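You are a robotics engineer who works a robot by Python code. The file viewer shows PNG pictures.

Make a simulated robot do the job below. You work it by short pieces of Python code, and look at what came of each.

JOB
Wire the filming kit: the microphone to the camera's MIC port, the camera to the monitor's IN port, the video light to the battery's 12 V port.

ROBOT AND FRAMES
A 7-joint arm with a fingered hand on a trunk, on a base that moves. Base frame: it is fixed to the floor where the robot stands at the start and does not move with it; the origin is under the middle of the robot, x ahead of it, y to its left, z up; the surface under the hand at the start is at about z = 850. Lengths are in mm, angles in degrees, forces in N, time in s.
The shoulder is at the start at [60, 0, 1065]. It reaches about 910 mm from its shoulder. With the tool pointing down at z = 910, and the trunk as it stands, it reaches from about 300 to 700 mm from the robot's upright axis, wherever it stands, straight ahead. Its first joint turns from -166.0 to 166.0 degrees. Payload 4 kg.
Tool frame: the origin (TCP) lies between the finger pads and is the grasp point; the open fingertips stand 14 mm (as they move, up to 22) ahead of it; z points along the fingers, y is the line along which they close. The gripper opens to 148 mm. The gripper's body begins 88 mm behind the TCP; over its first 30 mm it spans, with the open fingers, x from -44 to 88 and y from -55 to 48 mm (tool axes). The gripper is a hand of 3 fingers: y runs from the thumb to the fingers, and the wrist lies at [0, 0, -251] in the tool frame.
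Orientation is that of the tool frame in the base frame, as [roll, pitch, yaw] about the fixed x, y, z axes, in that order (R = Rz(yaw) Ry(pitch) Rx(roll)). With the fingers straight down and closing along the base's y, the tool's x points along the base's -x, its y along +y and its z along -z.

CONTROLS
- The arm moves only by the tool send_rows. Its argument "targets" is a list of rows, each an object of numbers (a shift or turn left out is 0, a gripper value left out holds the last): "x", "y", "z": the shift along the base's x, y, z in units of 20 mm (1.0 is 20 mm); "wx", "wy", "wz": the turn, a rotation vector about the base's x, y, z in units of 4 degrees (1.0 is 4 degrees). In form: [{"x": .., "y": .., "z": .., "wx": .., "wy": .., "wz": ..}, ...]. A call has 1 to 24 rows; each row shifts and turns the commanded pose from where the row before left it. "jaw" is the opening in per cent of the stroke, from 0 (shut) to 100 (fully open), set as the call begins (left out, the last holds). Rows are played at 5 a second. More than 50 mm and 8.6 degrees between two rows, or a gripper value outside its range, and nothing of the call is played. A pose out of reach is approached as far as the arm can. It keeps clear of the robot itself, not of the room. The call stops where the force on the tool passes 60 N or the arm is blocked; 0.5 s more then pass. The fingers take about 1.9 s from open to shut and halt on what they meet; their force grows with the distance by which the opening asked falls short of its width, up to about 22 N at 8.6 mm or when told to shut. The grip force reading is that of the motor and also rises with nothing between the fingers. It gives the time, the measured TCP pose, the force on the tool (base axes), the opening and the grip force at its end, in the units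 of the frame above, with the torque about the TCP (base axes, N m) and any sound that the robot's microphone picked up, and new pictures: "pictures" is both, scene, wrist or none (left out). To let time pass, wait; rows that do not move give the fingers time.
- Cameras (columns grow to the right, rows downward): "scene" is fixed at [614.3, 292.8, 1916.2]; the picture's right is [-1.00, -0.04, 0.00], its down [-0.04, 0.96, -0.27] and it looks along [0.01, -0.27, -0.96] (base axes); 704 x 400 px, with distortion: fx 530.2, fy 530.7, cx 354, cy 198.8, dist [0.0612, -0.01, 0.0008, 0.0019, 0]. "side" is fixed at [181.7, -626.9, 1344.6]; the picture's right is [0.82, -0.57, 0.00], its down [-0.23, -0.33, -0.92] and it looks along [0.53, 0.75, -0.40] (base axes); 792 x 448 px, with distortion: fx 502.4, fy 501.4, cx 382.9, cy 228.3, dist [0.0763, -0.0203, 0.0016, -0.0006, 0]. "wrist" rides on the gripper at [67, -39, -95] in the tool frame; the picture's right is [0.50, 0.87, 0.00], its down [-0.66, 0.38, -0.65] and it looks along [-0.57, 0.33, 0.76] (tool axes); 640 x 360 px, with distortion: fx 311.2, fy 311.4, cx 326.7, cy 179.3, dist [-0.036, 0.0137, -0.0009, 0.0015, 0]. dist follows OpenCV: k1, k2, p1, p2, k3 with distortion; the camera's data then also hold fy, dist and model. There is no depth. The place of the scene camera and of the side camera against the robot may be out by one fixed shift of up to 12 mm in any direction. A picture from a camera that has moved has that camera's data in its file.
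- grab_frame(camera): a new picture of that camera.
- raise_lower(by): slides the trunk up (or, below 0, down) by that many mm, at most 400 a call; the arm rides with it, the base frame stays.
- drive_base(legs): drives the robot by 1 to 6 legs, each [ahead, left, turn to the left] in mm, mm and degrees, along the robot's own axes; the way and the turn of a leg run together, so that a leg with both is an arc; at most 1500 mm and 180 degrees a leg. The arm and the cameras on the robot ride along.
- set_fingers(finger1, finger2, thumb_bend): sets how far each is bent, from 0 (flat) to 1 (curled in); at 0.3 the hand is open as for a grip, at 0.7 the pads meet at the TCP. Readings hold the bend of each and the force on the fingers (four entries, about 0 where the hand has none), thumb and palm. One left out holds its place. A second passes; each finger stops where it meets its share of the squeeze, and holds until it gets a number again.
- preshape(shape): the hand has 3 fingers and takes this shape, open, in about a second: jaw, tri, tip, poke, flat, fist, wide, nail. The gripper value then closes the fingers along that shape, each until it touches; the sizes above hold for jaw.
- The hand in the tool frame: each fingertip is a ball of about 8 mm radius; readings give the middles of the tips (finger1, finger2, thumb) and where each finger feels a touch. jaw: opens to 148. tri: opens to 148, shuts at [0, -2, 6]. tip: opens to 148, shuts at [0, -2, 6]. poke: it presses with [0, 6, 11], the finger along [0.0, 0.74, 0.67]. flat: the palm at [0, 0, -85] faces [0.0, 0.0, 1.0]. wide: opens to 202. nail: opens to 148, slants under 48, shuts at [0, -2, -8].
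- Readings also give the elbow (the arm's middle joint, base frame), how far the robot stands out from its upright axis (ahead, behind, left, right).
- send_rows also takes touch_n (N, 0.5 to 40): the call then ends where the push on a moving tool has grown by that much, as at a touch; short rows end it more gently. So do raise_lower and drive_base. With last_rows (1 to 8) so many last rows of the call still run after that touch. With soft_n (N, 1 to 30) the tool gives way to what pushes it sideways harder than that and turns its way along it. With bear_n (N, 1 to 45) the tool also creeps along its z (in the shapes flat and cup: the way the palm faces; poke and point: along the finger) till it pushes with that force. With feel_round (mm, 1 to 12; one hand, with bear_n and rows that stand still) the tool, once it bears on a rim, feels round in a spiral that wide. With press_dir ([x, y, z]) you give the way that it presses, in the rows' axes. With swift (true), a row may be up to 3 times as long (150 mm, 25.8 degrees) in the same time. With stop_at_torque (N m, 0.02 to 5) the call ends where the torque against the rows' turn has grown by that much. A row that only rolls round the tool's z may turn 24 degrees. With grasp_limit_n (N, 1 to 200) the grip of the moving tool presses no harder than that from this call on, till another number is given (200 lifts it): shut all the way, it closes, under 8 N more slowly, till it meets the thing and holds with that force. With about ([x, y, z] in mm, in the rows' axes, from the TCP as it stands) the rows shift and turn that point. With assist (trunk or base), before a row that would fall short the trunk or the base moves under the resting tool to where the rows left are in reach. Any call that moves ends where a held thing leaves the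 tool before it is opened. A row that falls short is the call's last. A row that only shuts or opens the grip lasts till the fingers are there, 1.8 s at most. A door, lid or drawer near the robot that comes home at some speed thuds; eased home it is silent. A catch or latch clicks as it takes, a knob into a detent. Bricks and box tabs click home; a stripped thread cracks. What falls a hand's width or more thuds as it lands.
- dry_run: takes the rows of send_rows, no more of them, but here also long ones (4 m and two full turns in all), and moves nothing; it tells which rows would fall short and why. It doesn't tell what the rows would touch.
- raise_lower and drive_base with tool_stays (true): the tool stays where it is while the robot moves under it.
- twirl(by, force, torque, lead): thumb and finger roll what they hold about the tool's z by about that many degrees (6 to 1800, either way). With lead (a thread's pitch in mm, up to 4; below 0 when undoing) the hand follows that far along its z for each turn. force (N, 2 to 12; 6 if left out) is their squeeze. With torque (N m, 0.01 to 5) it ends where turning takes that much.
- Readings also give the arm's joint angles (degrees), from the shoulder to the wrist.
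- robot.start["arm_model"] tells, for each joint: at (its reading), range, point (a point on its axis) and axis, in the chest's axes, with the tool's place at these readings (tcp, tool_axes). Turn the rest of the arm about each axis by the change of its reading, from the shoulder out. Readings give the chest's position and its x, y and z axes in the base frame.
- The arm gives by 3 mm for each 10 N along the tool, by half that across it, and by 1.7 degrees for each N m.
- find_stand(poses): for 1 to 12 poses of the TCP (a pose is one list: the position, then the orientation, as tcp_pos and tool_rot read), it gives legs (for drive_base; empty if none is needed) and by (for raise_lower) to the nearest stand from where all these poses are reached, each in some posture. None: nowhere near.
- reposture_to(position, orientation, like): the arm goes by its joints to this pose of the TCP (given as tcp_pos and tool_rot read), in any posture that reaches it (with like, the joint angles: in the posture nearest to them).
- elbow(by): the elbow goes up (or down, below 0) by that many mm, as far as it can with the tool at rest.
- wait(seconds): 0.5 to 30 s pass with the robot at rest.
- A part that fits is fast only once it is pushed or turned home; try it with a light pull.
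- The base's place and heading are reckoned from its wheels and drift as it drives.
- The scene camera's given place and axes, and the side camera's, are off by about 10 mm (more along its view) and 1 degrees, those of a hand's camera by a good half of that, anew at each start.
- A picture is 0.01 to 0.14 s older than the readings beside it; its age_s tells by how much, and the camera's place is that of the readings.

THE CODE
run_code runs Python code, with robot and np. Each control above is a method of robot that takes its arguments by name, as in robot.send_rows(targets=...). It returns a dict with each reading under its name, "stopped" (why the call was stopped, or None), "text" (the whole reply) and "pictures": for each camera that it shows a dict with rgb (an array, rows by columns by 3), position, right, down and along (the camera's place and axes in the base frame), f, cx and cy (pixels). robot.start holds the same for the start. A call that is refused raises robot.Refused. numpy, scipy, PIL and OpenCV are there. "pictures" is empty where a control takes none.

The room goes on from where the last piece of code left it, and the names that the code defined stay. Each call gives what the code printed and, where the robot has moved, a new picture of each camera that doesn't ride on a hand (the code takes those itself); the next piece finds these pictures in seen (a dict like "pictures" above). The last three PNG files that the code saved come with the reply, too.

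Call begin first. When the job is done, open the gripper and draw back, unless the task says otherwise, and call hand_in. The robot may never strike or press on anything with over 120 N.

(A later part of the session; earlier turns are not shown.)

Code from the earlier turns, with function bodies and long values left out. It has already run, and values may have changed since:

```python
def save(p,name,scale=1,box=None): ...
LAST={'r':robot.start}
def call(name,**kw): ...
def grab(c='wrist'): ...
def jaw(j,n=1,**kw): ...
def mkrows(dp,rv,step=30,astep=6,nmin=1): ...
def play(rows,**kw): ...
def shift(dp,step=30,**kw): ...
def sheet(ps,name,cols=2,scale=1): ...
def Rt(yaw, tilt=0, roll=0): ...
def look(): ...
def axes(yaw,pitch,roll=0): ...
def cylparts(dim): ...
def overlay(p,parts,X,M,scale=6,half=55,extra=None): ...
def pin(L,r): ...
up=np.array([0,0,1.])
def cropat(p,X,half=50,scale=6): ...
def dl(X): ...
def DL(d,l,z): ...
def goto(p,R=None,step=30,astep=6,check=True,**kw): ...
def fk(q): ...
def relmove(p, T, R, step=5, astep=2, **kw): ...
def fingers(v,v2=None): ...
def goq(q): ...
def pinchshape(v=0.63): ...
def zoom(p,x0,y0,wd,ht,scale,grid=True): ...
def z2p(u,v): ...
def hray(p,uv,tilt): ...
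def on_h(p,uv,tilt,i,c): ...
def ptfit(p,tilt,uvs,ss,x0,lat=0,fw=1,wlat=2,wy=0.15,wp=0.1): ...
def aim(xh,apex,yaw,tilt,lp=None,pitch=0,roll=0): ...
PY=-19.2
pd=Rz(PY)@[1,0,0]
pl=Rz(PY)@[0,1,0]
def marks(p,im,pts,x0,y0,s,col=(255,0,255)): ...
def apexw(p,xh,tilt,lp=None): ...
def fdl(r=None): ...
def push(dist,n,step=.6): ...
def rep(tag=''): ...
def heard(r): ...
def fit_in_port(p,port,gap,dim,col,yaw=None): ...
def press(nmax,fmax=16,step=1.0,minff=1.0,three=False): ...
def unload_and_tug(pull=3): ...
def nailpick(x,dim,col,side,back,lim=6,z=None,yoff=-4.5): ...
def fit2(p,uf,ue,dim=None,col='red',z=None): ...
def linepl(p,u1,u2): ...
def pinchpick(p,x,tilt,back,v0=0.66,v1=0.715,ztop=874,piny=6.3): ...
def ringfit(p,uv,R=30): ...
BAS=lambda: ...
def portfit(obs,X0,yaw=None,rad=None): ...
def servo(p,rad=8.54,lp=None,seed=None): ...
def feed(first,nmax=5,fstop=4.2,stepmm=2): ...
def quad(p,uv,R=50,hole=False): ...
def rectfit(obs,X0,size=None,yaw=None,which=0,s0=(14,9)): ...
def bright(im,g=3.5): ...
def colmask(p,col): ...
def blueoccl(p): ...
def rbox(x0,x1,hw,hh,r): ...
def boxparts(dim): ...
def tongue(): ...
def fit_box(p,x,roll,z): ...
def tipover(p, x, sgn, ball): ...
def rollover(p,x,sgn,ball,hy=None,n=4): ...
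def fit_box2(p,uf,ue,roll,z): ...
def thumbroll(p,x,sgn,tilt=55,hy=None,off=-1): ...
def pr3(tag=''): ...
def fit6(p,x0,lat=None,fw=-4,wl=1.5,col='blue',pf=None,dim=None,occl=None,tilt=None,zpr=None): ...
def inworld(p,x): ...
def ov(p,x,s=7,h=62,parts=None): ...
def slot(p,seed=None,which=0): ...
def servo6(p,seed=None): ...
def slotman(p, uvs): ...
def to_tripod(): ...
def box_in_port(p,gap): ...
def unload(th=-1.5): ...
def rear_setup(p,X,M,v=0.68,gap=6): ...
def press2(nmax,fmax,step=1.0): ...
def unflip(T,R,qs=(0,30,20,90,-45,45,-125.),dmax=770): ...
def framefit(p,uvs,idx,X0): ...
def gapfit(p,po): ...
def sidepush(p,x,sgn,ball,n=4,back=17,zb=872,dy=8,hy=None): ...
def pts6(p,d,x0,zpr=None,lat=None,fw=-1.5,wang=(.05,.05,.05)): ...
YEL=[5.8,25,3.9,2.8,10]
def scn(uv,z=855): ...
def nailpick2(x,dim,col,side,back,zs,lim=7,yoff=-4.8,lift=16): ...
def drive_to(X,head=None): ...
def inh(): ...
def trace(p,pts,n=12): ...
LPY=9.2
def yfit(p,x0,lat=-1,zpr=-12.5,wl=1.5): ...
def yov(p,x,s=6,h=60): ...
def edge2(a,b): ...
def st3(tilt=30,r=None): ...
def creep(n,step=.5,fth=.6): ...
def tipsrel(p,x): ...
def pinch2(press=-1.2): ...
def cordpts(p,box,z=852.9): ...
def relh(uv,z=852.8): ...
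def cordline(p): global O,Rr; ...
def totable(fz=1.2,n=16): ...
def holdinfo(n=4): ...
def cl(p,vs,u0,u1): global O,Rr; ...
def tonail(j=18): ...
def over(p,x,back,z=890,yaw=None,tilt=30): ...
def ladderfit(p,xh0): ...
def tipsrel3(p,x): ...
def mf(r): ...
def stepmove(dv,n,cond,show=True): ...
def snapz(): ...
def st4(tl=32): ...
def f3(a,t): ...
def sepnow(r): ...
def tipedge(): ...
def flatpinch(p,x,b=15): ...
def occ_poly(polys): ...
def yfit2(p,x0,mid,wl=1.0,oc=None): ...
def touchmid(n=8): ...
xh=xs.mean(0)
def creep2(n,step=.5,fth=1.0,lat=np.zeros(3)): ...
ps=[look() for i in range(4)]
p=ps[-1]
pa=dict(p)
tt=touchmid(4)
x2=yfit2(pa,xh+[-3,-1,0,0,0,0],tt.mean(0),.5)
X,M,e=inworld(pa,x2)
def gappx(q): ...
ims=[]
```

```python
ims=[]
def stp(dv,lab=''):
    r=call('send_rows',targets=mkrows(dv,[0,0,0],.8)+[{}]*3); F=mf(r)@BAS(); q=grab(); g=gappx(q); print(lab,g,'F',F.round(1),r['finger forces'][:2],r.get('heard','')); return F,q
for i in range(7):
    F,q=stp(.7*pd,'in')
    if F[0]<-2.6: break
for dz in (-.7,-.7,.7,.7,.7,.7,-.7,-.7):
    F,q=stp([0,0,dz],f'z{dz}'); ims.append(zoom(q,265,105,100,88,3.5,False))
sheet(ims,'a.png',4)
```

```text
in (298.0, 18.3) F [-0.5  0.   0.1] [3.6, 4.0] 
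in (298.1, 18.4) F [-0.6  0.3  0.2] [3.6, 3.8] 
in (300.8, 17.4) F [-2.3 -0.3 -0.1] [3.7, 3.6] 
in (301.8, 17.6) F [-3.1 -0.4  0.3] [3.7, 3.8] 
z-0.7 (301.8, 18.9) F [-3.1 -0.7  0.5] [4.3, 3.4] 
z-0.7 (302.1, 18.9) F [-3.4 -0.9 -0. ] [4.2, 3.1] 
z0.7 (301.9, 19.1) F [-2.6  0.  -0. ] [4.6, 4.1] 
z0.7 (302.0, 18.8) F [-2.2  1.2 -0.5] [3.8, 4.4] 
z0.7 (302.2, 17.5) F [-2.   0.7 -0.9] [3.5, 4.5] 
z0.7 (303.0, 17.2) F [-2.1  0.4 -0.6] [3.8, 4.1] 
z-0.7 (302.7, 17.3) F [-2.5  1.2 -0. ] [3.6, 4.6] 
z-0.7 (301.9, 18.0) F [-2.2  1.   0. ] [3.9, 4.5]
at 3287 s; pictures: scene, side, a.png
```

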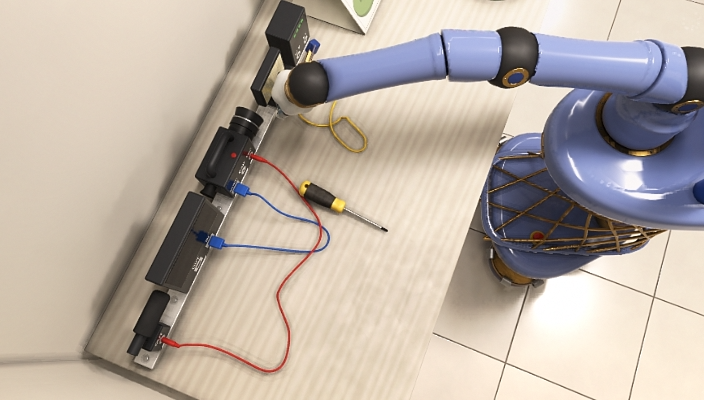

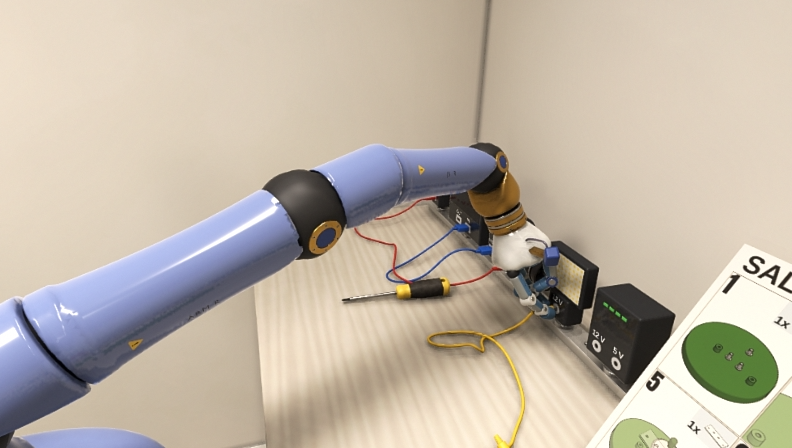

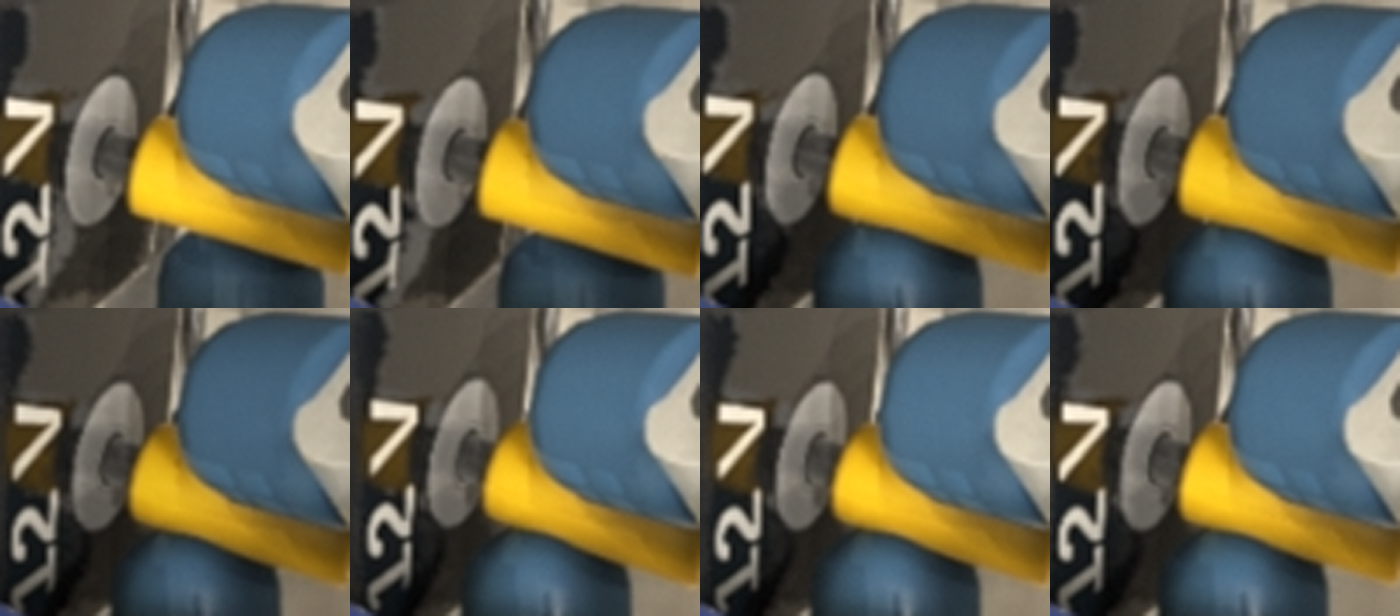

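```python
st3(30); print(LAST['r']['bend']); ims=[]
for i in range(5):
    F=mf(LAST['r'])@BAS(); c_=np.clip(F[1]*.25,-.3,.3)*pl*(abs(F[1])>.6)
    F,q=stp(.7*pd+c_,'in')
    if F[0]<-4.4 or LAST['r']['finger forces'][4]>.6: break
st3(30); print(LAST['r']['finger forces']); ims.append(zoom(q,265,105,100,88,4.8,False))
for i in range(7):
    F=mf(LAST['r'])@BAS(); c_=np.clip(F[1]*.25,-.3,.3)*pl*(abs(F[1])>.6)+np.clip(F[2]*.25,-.3,.3)*up*(abs(F[2])>.6)
    F,q=stp(-.7*pd+c_,'out')
    if F[0]>-1.5: break
ims.append(zoom(q,265,105,100,88,4.8,False)); sheet(ims,'a.png'); st3(30)
```

```text
z 909.0 F [-1.77, 1.7, 0.02] ff [3.9, 4.5] sep 22.5 tips [  6.7 -10.1  -4.4] [ 1.1 11.7 -5.7] touch-tip [-3.1  5.2 -1.9] [ 1.5 -6.2 -0.4] -  
[0.7, 0.68, 1.0]
in (303.1, 18.4) F [-3.3  0.6  0.7] [4.0, 4.6] 
in (304.0, 18.5) F [-3.4  0.3  0.4] [4.4, 4.4] 
in (304.2, 18.6) F [-3.8  0.4 -0.1] [4.1, 4.4] 
in (308.0, 18.5) F [-4.3  0.1  0.6] [4.1, 4.1] 
in (308.9, 18.7) F [-3.6  0.7  0.1] [4.2, 3.9] 
z 908.7 F [-3.16, 1.85, 0.1] ff [4.2, 3.9] sep 21.5 tips [  4.7 -10.1  -6.1] [ 0.7 11.  -6. ] touch-tip [-1.6  5.7 -1.8] [ 2.9 -5.2 -2.7] -  
[4.2, 3.9, 0.0, 0.0, 0.0, 0.0]
out (309.0, 18.7) F [-3.9  0.   0.8] [4.0, 4.1] 
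out (307.9, 18.5) F [-2.2  1.1  0.4] [3.4, 4.1] 
out (307.2, 18.3) F [-1.4  0.4 -0.1] [3.7, 3.6] 
z 908.9 F [-1.23, 0.82, -0.13] ff [3.7, 3.6] sep 21.6 tips [  4.7 -10.1  -6.1] [ 1.5 11.2 -4.9] touch-tip [-2.2  4.3 -1. ] [ 2.1 -4.2 -2.1] -
at 3295 s; pictures: scene, side, a.png
```

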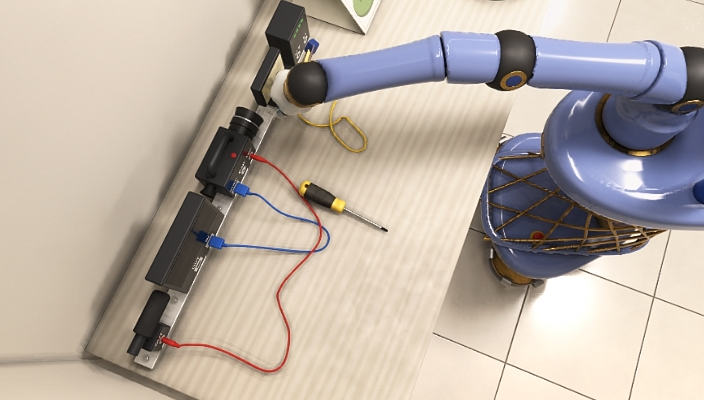

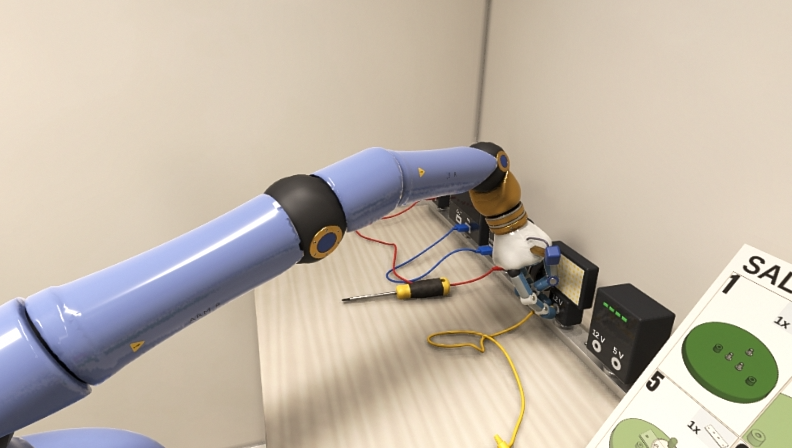

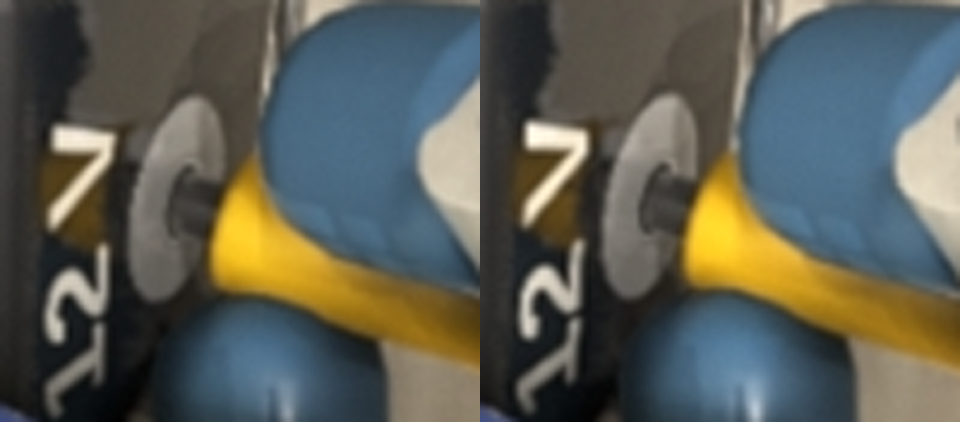

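```python
r=fingers(0.63); heard(r); q=look(); r=call('wait',seconds=1.5); heard(r); p=look(); st3(30); sheet([zoom(q,255,85,160,140,3,False),zoom(p,255,85,160,140,3,False)],'a.png'); print(gappx(p))
```

```text
z 908.6 F [0.1, -0.1, -0.12] ff [0.2, 0.0] sep 37.2 tips [ -5.3 -17.9 -10. ] [ -5.8  19.3 -10.3]  
(307.8, 18.3)
at 3298 s; pictures: scene, side, a.png
```

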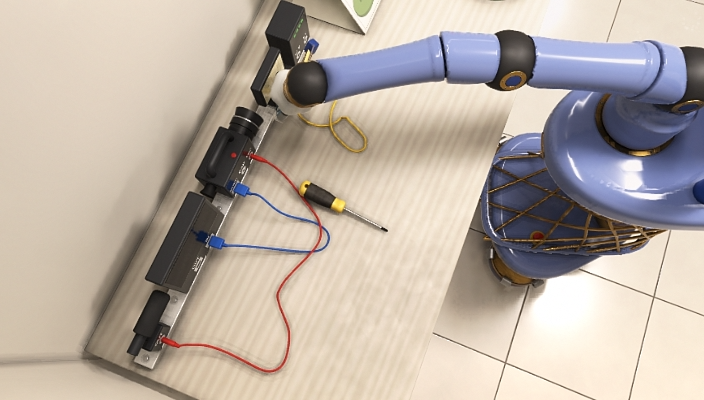

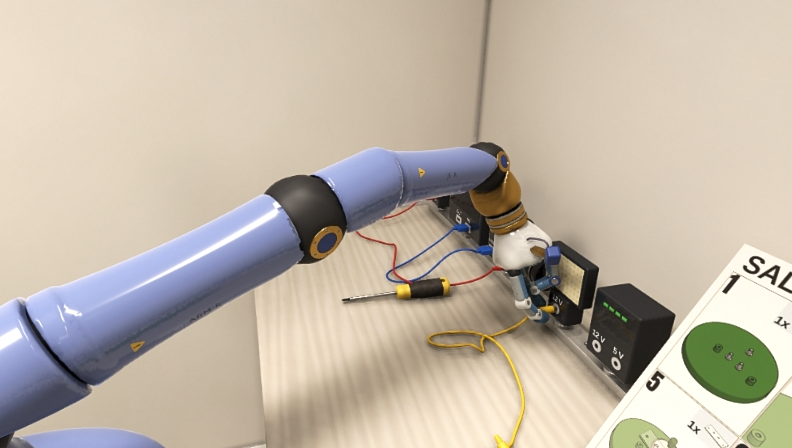

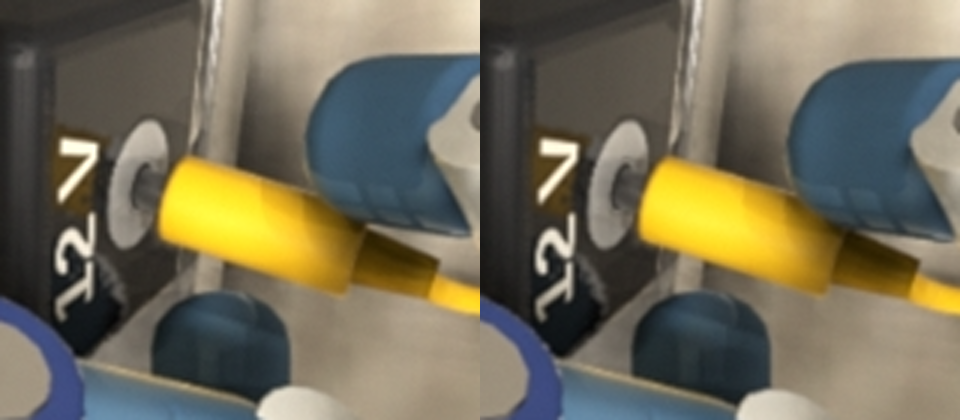

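```python
LIGHT=DL(831.8,77.8,899.2); PORT=LIGHT.copy()
xp=fit_in_port(p,PORT,6.5,YEL,'yellow'); ima=overlay(p,cylparts(YEL),xp[:3],axes(*xp[3:5]),4,70)
r=fingers(0.61); r=play(mkrows(-5*pd+[0,0,3],[0,0,0],2)+mkrows(-8*pd+[0,0,22],[0,0,0],4),touch_n=3); st3(30)
r=play(mkrows(-50*pd+[0,0,15],[0,0,0],8)); r=goto(DL(715,78,950),Rt(PY,35),step=12,astep=4); r=call('wait',seconds=.5); p=look(); save(p,'a.png',1.5); save(ima,'b.png')
```

```text
front rel. port [-6.7  0.9  0.6] yaw,pitch [-20.6   0.7]
z 932.2 F [0.7, 0.0, 0.3] ff [0.1, 0.0] sep 41.7 tips [ -7.5 -20.8 -11. ] [ -7.3  20.9 -11.1]
at 3305 s; pictures: scene, side, a.png, b.png
```

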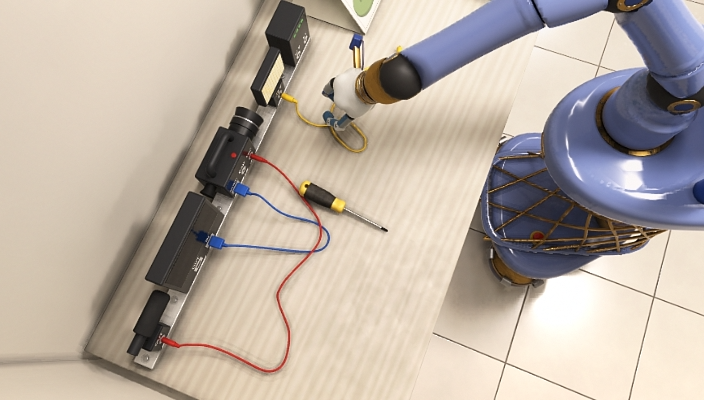

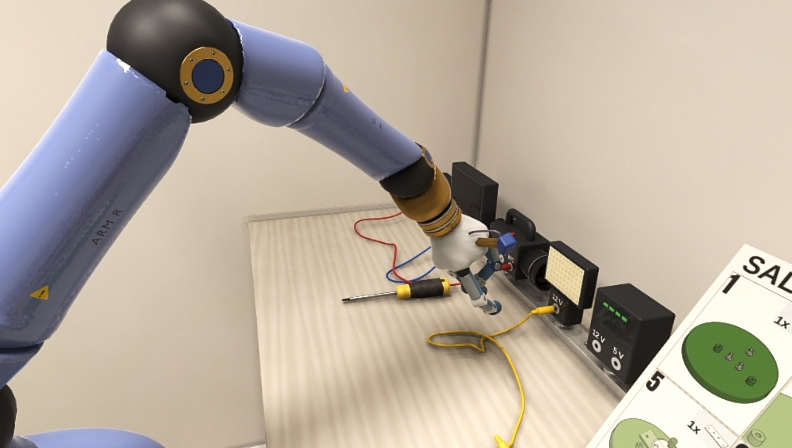

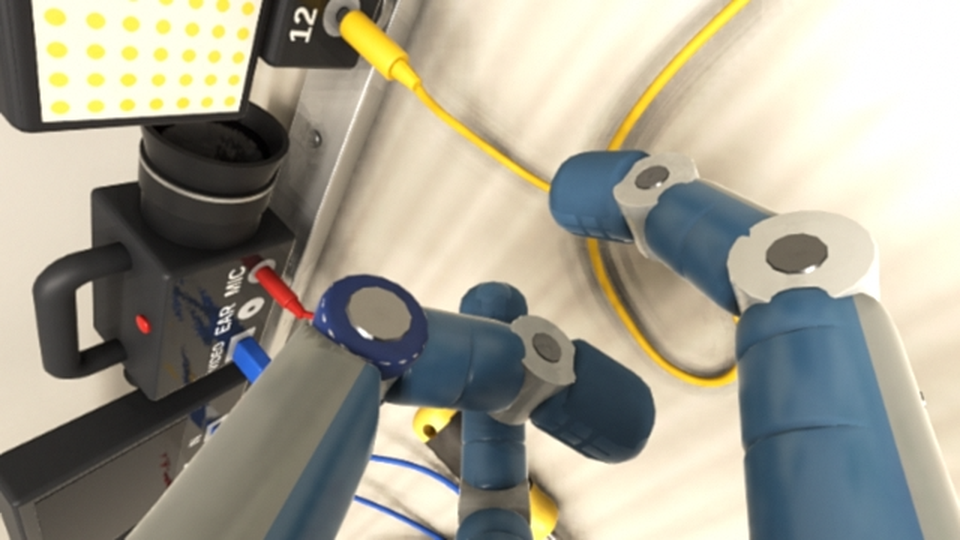

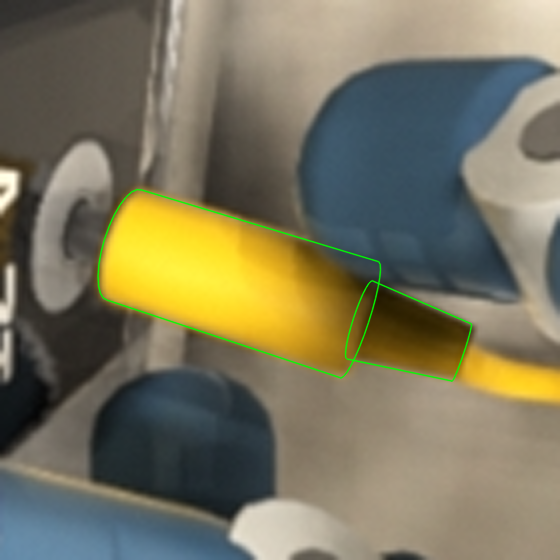

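```python
to_tripod()
for t in (45,60,68,75):
    r=goto(DL(705,78,950),Rt(PY,t),step=12,astep=4); print(t,r['joint angles'],r['elbow'])
r=goto(DL(755,78,915),Rt(PY,75),step=10,astep=4); r=call('wait',seconds=.6); p=look(); save(p,'a.png',1.5)
xp=fit_in_port(p,PORT,6.5,YEL,'yellow'); save(overlay(p,cylparts(YEL),xp[:3],axes(*xp[3:5]),5,60),'b.png'); print(r['fingertips'])
```

```text
[[21.9, 12.8, 6.3], [-22.0, 13.4, 6.8], [-0.3, -26.4, 5.3]] tip
45 [-8.4, 30.2, 1.8, 102.7, -74.8, 22.1, -84.7] [265.4, -156.6, 1322.4]
60 [-16.6, 31.9, -5.0, 112.3, -122.9, 31.8, -32.7] [268.6, -131.1, 1317.2]
68 [-16.4, 34.7, -3.2, 114.8, -132.4, 43.1, -22.3] [280.8, -125.2, 1306.0]
75 [-16.7, 38.1, -3.0, 117.0, -139.0, 54.2, -14.9] [295.4, -122.5, 1289.4]
front rel. port [-6.6  1.1  1.1] yaw,pitch [-23.    4.2]
[[21.9, 12.8, 6.3], [-22.0, 13.4, 6.8], [-0.3, -26.4, 5.3]]
at 3317 s; pictures: scene, side, a.png, b.png
```

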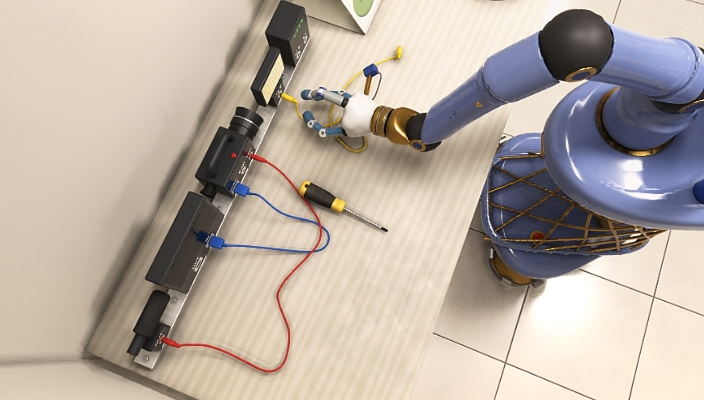

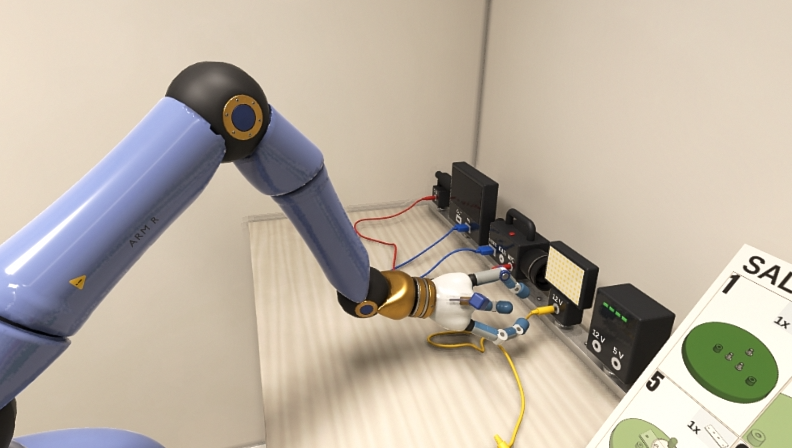

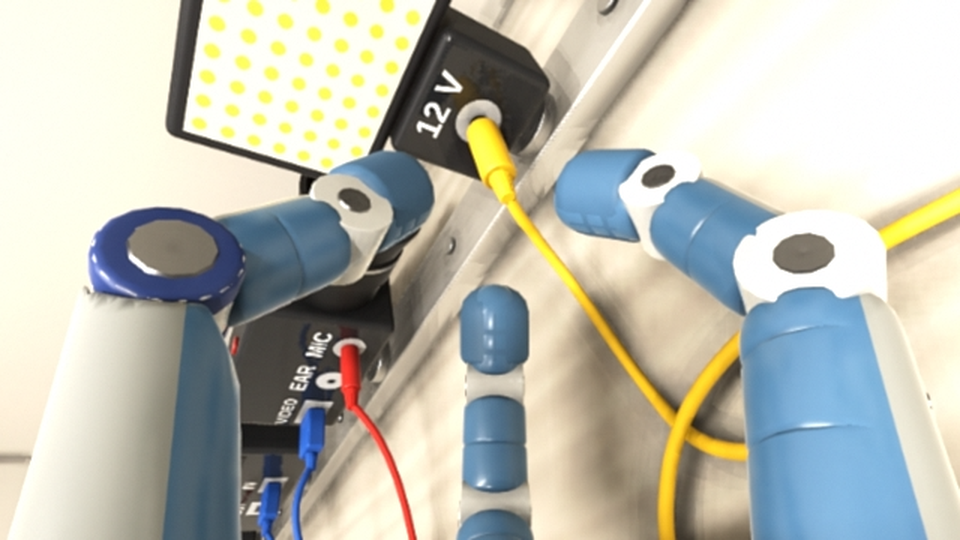

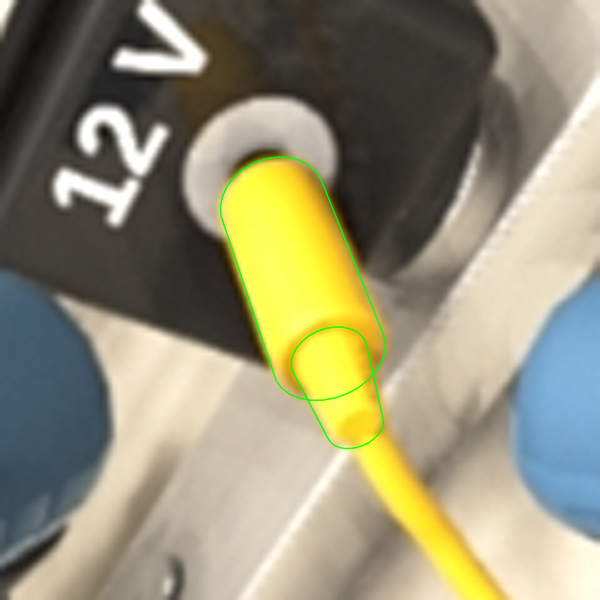

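```python
TC=np.array([0,-.3,6.]); Rg=Rt(PY,75); G=PORT+BAS()@np.array([-6.7-20.5,1.2,0.4])
r=relmove(p,G-Rg@TC-22*pd+[0,0,1],Rg,step=5,touch_n=3); r=call('wait',seconds=.5); p=look(); xp=fit_in_port(p,PORT,6.5,YEL,'yellow')
r=relmove(p,G-Rg@TC,Rg,step=3,touch_n=2); r=call('wait',seconds=.6); p=look(); xp=fit_in_port(p,PORT,6.5,YEL,'yellow')
C=p['tcpc']+p['Rc']@TC; print('centre rel plug',((C-xp[:3])@axes(xp[3],xp[4])).round(1),r['finger forces'],mf(r))
tw=p['tcpc']+np.array(r['fingertips'])@p['Rc'].T
save(overlay(p,cylparts(YEL),xp[:3],axes(*xp[3:5]),4,100,extra=[C,PORT]+list(tw)),'a.png')
```

```text
front rel. port [-3.   0.6  1.5] yaw,pitch [-25.9   8.1]
front rel. port [-6.1  0.8  0.6] yaw,pitch [-25.1   6.9]
centre rel plug [-21.5   0.2   0.7] [0.0, 0.1, 0.0, 0.0, 0.0, 0.0] [-0.2 -0.2  0.1]
at 3322 s; pictures: scene, side, a.png
```

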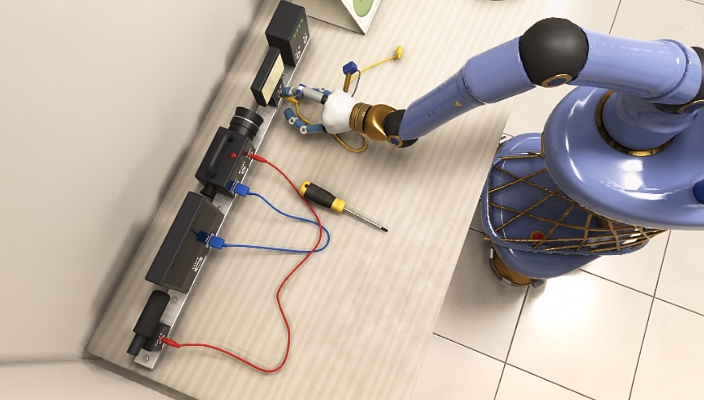

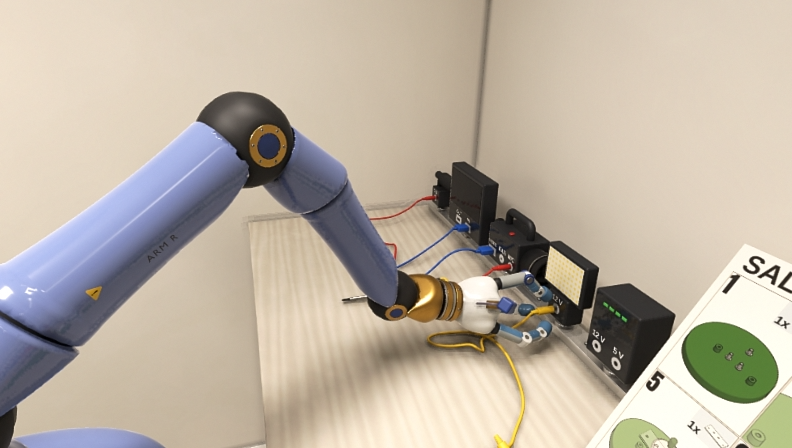

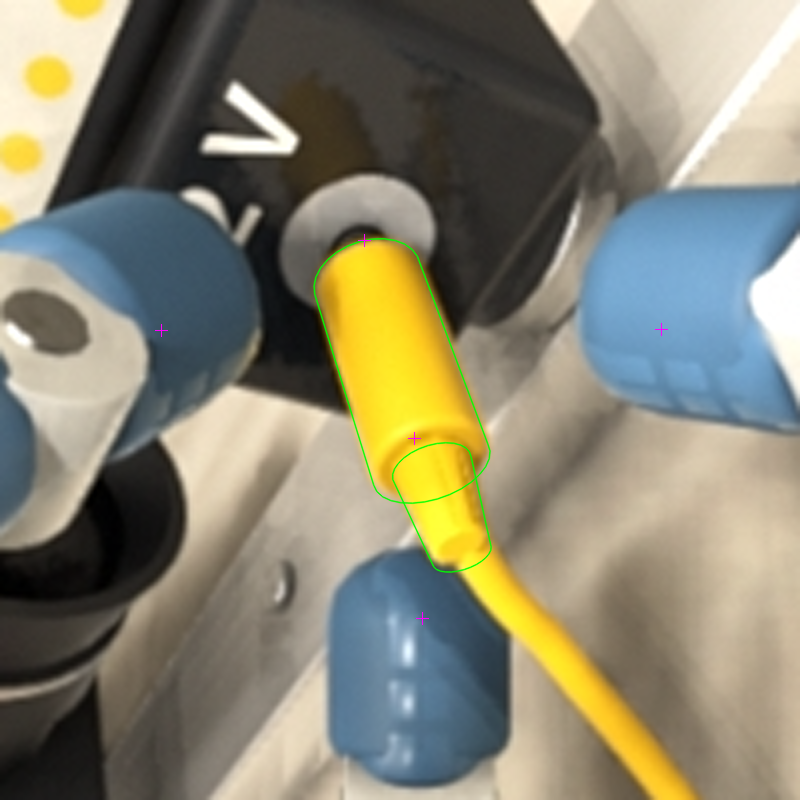

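```python
ZX,ZY=255,85
r=shift(1.5*pd,step=1); ims=[zoom(grab(),ZX,ZY,150,140,3,False)]
r=jaw(12,3,grasp_limit_n=6); print(r['fingertips'],r['finger forces'],fdl()); ims.append(zoom(grab(),ZX,ZY,150,140,3,False))
sheet(ims,'a.png')
```

```text
[[14.6, 9.1, 5.6], [-14.2, 7.3, 6.4], [1.2, -17.6, 6.5]] [0.1, 0.1, 0.0, 0.0, 0.0, 0.0] [-0.1  0.1  0. ]
at 3324 s; pictures: scene, side, a.png
```

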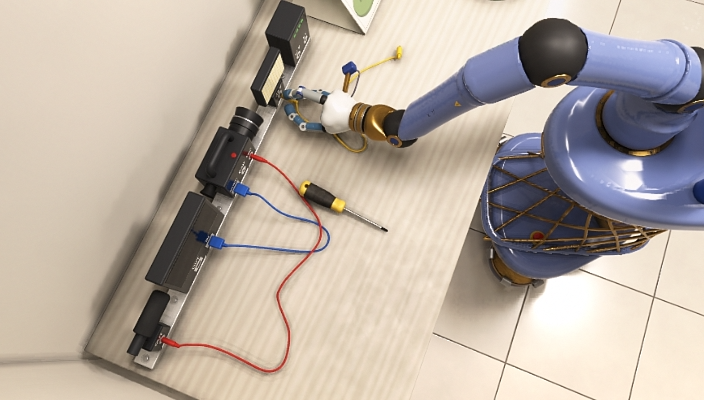

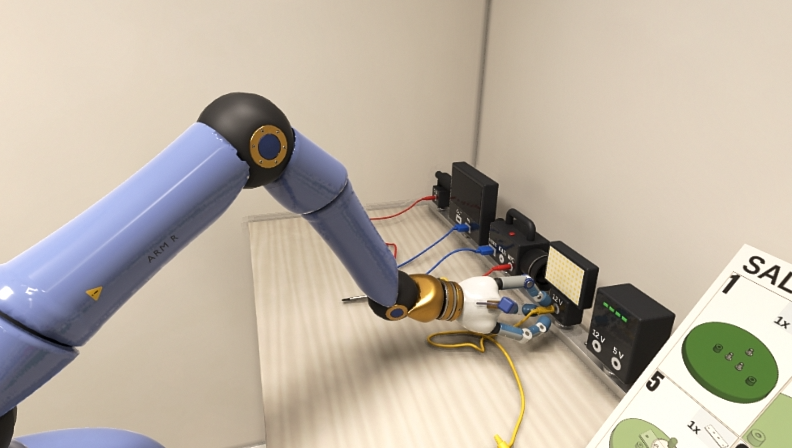

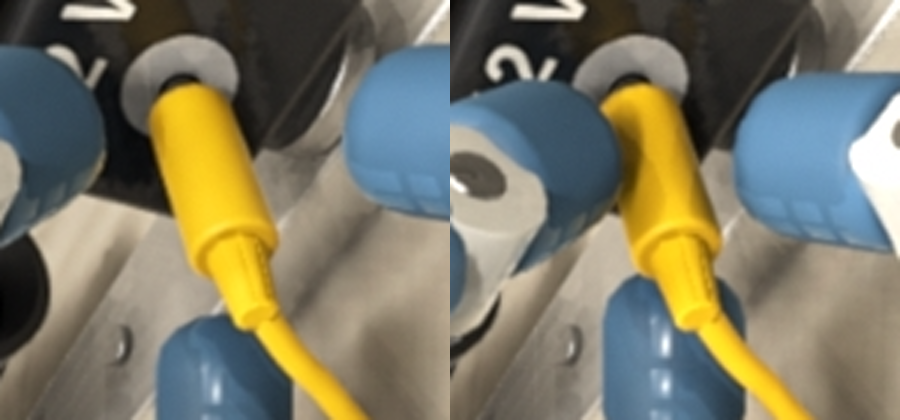

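```python
ims=[]; r=call('send_rows',targets=[{}]*6,jaw=0,grasp_limit_n=6); print(r['fingertips'],r['finger forces'],fdl(),r['touch']); ims.append(zoom(grab(),ZX,ZY,150,140,3,False))
r=call('wait',seconds=.8); print(r['fingertips'],r['finger forces'],fdl()); ims.append(zoom(grab(),ZX,ZY,150,140,3,False)); sheet(ims,'a.png')
```

```text
[[10.2, 5.9, 5.9], [-10.0, 6.1, 5.7], [-0.2, -12.0, 6.2]] [5.8, 5.1, 0.0, 0.0, 7.3, 0.0] [ 0.  -0.1  0.6] [[4.5, 2.8, 6.0], [-4.5, 4.5, 4.7], [0.2, -7.1, 7.8]]
[[10.2, 5.9, 5.9], [-10.0, 6.1, 5.7], [-0.2, -12.0, 6.2]] [5.8, 5.1, 0.0, 0.0, 7.4, 0.0] [ 0.4 -0.4  1.3]
at 3327 s; pictures: scene, side, a.png
```

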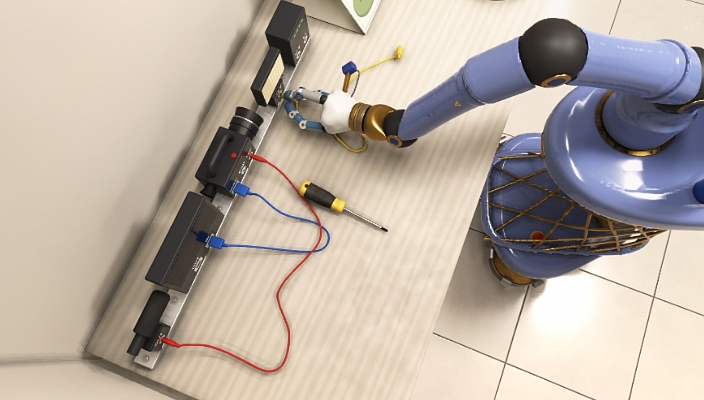

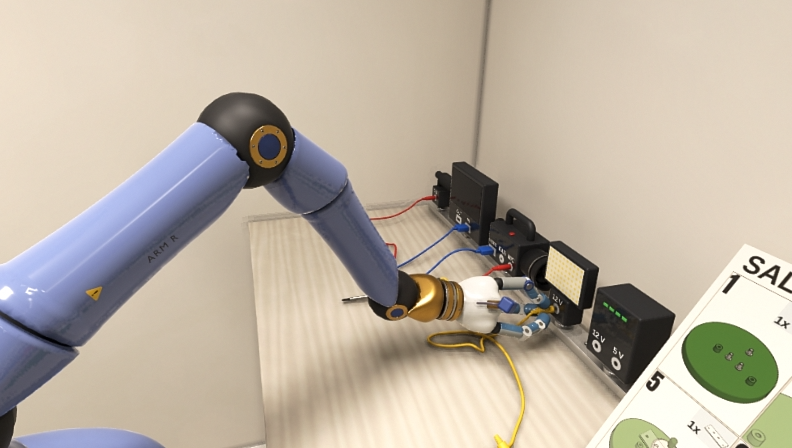

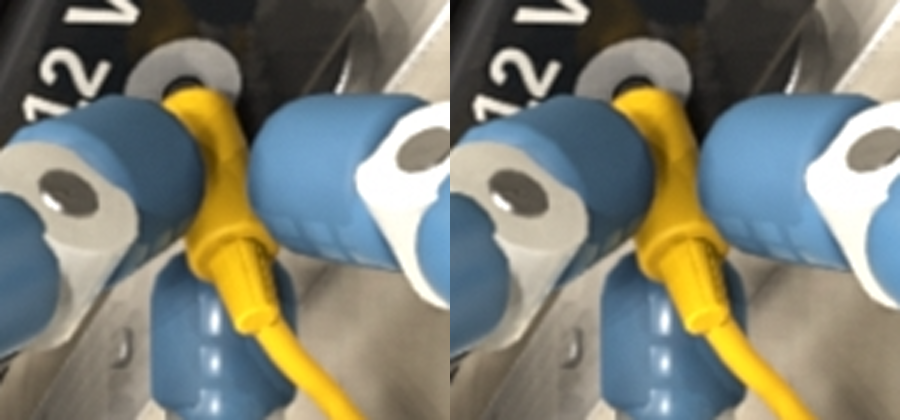

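```python
ims=press(3,fmax=4,three=True)
r=call('send_rows',targets=[{}]*5,jaw=0,grasp_limit_n=14); print(r['finger forces'],fdl())
ims+=press(14,fmax=15,three=True); sheet(ims[-8:],'a.png',4,.8)
```

```text
0 tcp [-31.5   3.8   2. ] F [-2.3  0.2  1.2] ff [6.2 5.3 7.3] tips [ -2.2 -10.2  -8.1] [-2.4 10.  -8. ] [13.5  0.2  0.6]
1 tcp [-30.7   4.5   0.5] F [-4.5 -0.1  1.6] ff [6.7 5.6 7.6] tips [-2.9 -9.9 -8.4] [-2.4 10.  -8. ] [12.7 -0.   0.5]
[13.8, 12.0, 0.1, 0.0, 14.4, 0.0] [-3.3 -0.1  1.1]
0 tcp [-30.9   4.7   1.6] F [-5.3 -0.3  0.9] ff [14.2 12.4 14.8] tips [ -2.9 -10.1  -8.5] [-2.9  9.1 -7.3] [12.   0.1  1.2]
1 tcp [-30.9   4.7   1.7] F [-5.3 -0.8  1.2] ff [14.4 12.6 14.8] tips [ -2.9 -10.1  -8.5] [-2.9  9.1 -7.3] [12.   0.1  1.2]
2 tcp [-30.4   4.6   1.7] F [-6.9 -0.4  1.3] ff [15.3 13.5 15.1] tips [ -2.9 -10.1  -8.5] [-2.9  9.1 -7.3] [10.9 -0.3  1.3]
3 tcp [-30.5   4.    1.6] F [-8.   0.   0.1] ff [15.8 13.9 14.3] tips [-3.5 -9.6 -8.7] [-2.9  9.1 -7.3] [10.9 -0.3  1.3]
4 tcp [-29.8   4.7   2. ] F [-10.3  -1.1   1. ] ff [16.3 13.8 15.2] tips [-3.1 -9.3 -9.2] [-2.9  9.1 -7.3] [10.9 -0.3  1.3]
5 tcp [-28.2   4.9   2.9] F [-10.7  -0.1   0.9] ff [16.3 14.  14.9] tips [ -2.6 -10.2  -7.1] [-2.9  9.1 -7.3] [12.5  0.4  1.5]
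   heard: snap
6 tcp [-26.4   4.    2.5] F [-7.9 -0.3  0.6] ff [15.9 13.5 14.7] tips [ -2.6 -10.2  -7.1] [-2.9  9.1 -7.3] [12.5  0.4  1.5]
at 3339 s; pictures: scene, side, a.png
```

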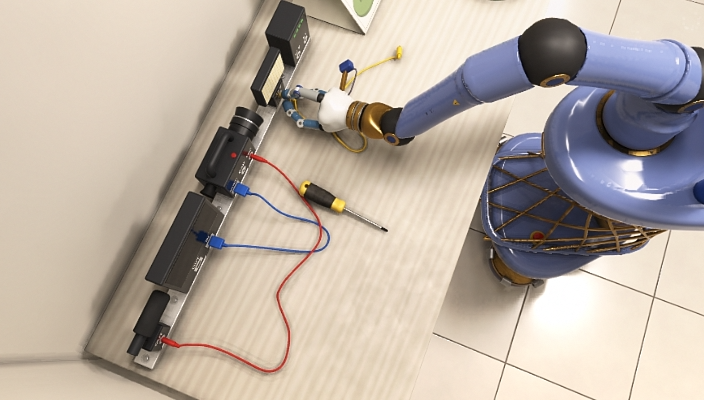

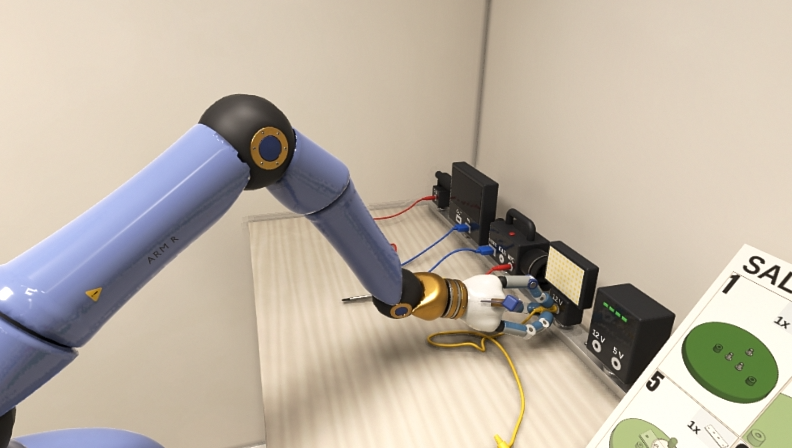

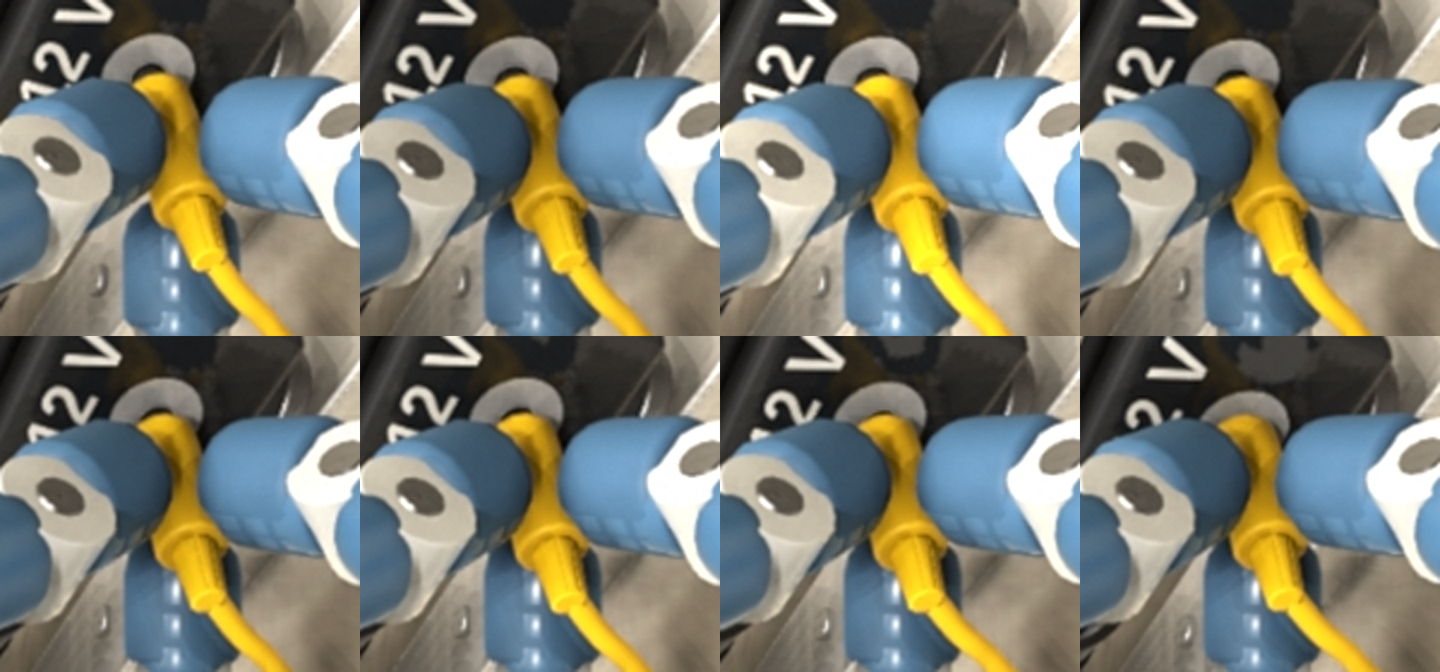

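```python
ims=press(8,fmax=15,three=True); unload(); unload_and_tug(3); ims.append(zoom(grab(),ZX,ZY,150,140,3,False)); sheet(ims[-4:],'a.png',4,.8)
```

```text
0 tcp [-25.5   4.5   3. ] F [-8.6 -0.4  0.6] ff [16.  13.4 14.6] tips [ -2.6 -10.2  -7.1] [-2.9  9.1 -7.3] [12.5  0.4  1.5]
1 tcp [-24.9   4.2   3. ] F [-10.3  -0.5   1.1] ff [16.3 13.8 15.5] tips [ -2.6 -10.2  -7.1] [-2.9  9.1 -7.3] [12.5  0.4  1.5]
2 tcp [-24.3   3.9   2.9] F [-10.4  -1.2  -0.8] ff [16.5 13.7 13.1] tips [ -2.6 -10.2  -7.1] [-2.9  9.1 -7.3] [12.5  0.4  1.5]
3 tcp [-24.    3.7   2.6] F [-13.6  -1.4   1. ] ff [16.8 14.  15.3] tips [ -2.6 -10.2  -7.1] [-2.9  9.1 -7.3] [12.5  0.4  1.5]
4 tcp [-24.4   3.1   2.5] F [-15.6  -1.9  -0.6] ff [17.3 14.4 14.1] tips [ -2.6 -10.2  -7.1] [-2.9  9.1 -7.3] [10.9  0.2  1.2]
unloaded 7 [-1.5  1.4  0.7] [-23.8   2.8   2.6]
tug 2 [-24.6   2.6   4.3] [4.  1.5 0.8]
rest [2.7 1.4 1. ]
at 3363 s; pictures: scene, side, a.png
```

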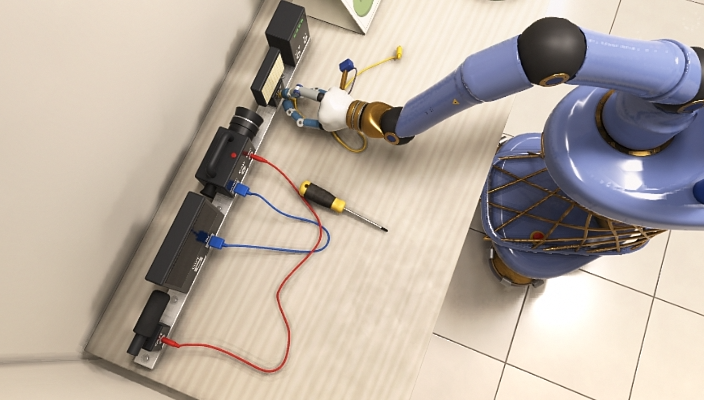

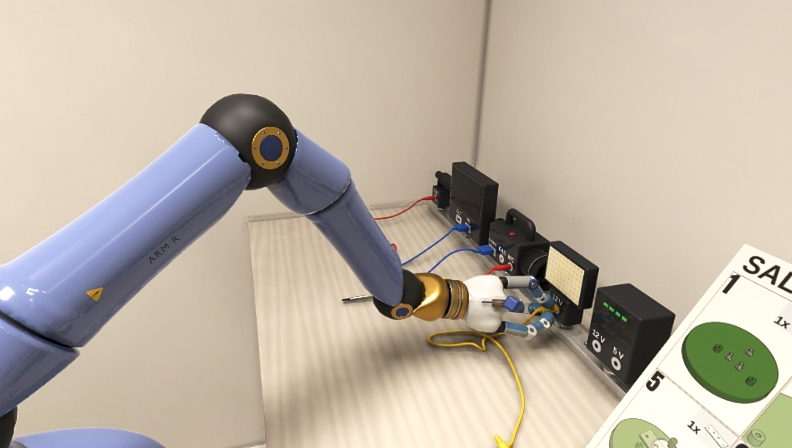

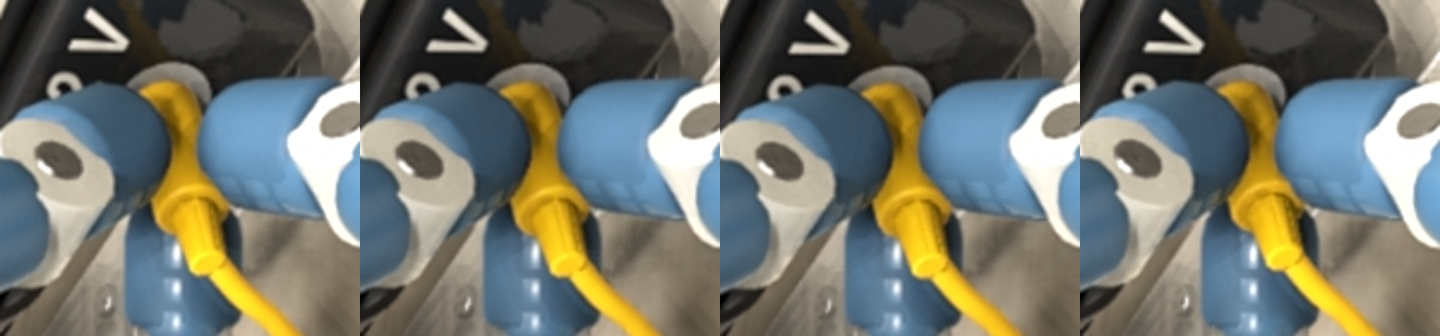

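```python
for i in range(6):
    r=call('send_rows',targets=mkrows(.8*pd,[0,0,0],.8)+[{}]*3)
    if fdl()[0]<-2: break
print(fdl()); r=jaw(21,4); r=call('wait',seconds=.6); heard(r); print(r['finger forces']); p=look(); ima=zoom(p,ZX,ZY,150,140,4,False)
r=play(mkrows(-28*pd+[0,0,1],[0,0,0],4)+mkrows(-30*pd+[0,0,30],[0,0,0],6),touch_n=3); print(r['stopped'])
r=goto(DL(740,78,945),Rt(PY,60),step=10,astep=4); r=goto(DL(760,70,945),Rt(PY,40),step=10,astep=4); r=call('wait',seconds=.5); p=look(); save(p,'a.png',1.5)
xp=fit_in_port(p,PORT,0.5,YEL,'yellow'); sheet([ima[:560,:560],cropat(p,PORT-12*pd,40,7)],'b.png')
```

```text
[-3.   1.6  0.7]
[0.1, 0.0, 0.0, 0.0, 0.0, 0.1]
None
front rel. port [-0.5  0.9  1.3] yaw,pitch [-19.3   2.7]
crop origin 256 46 scale 7
at 3377 s; pictures: scene, side, a.png, b.png
```

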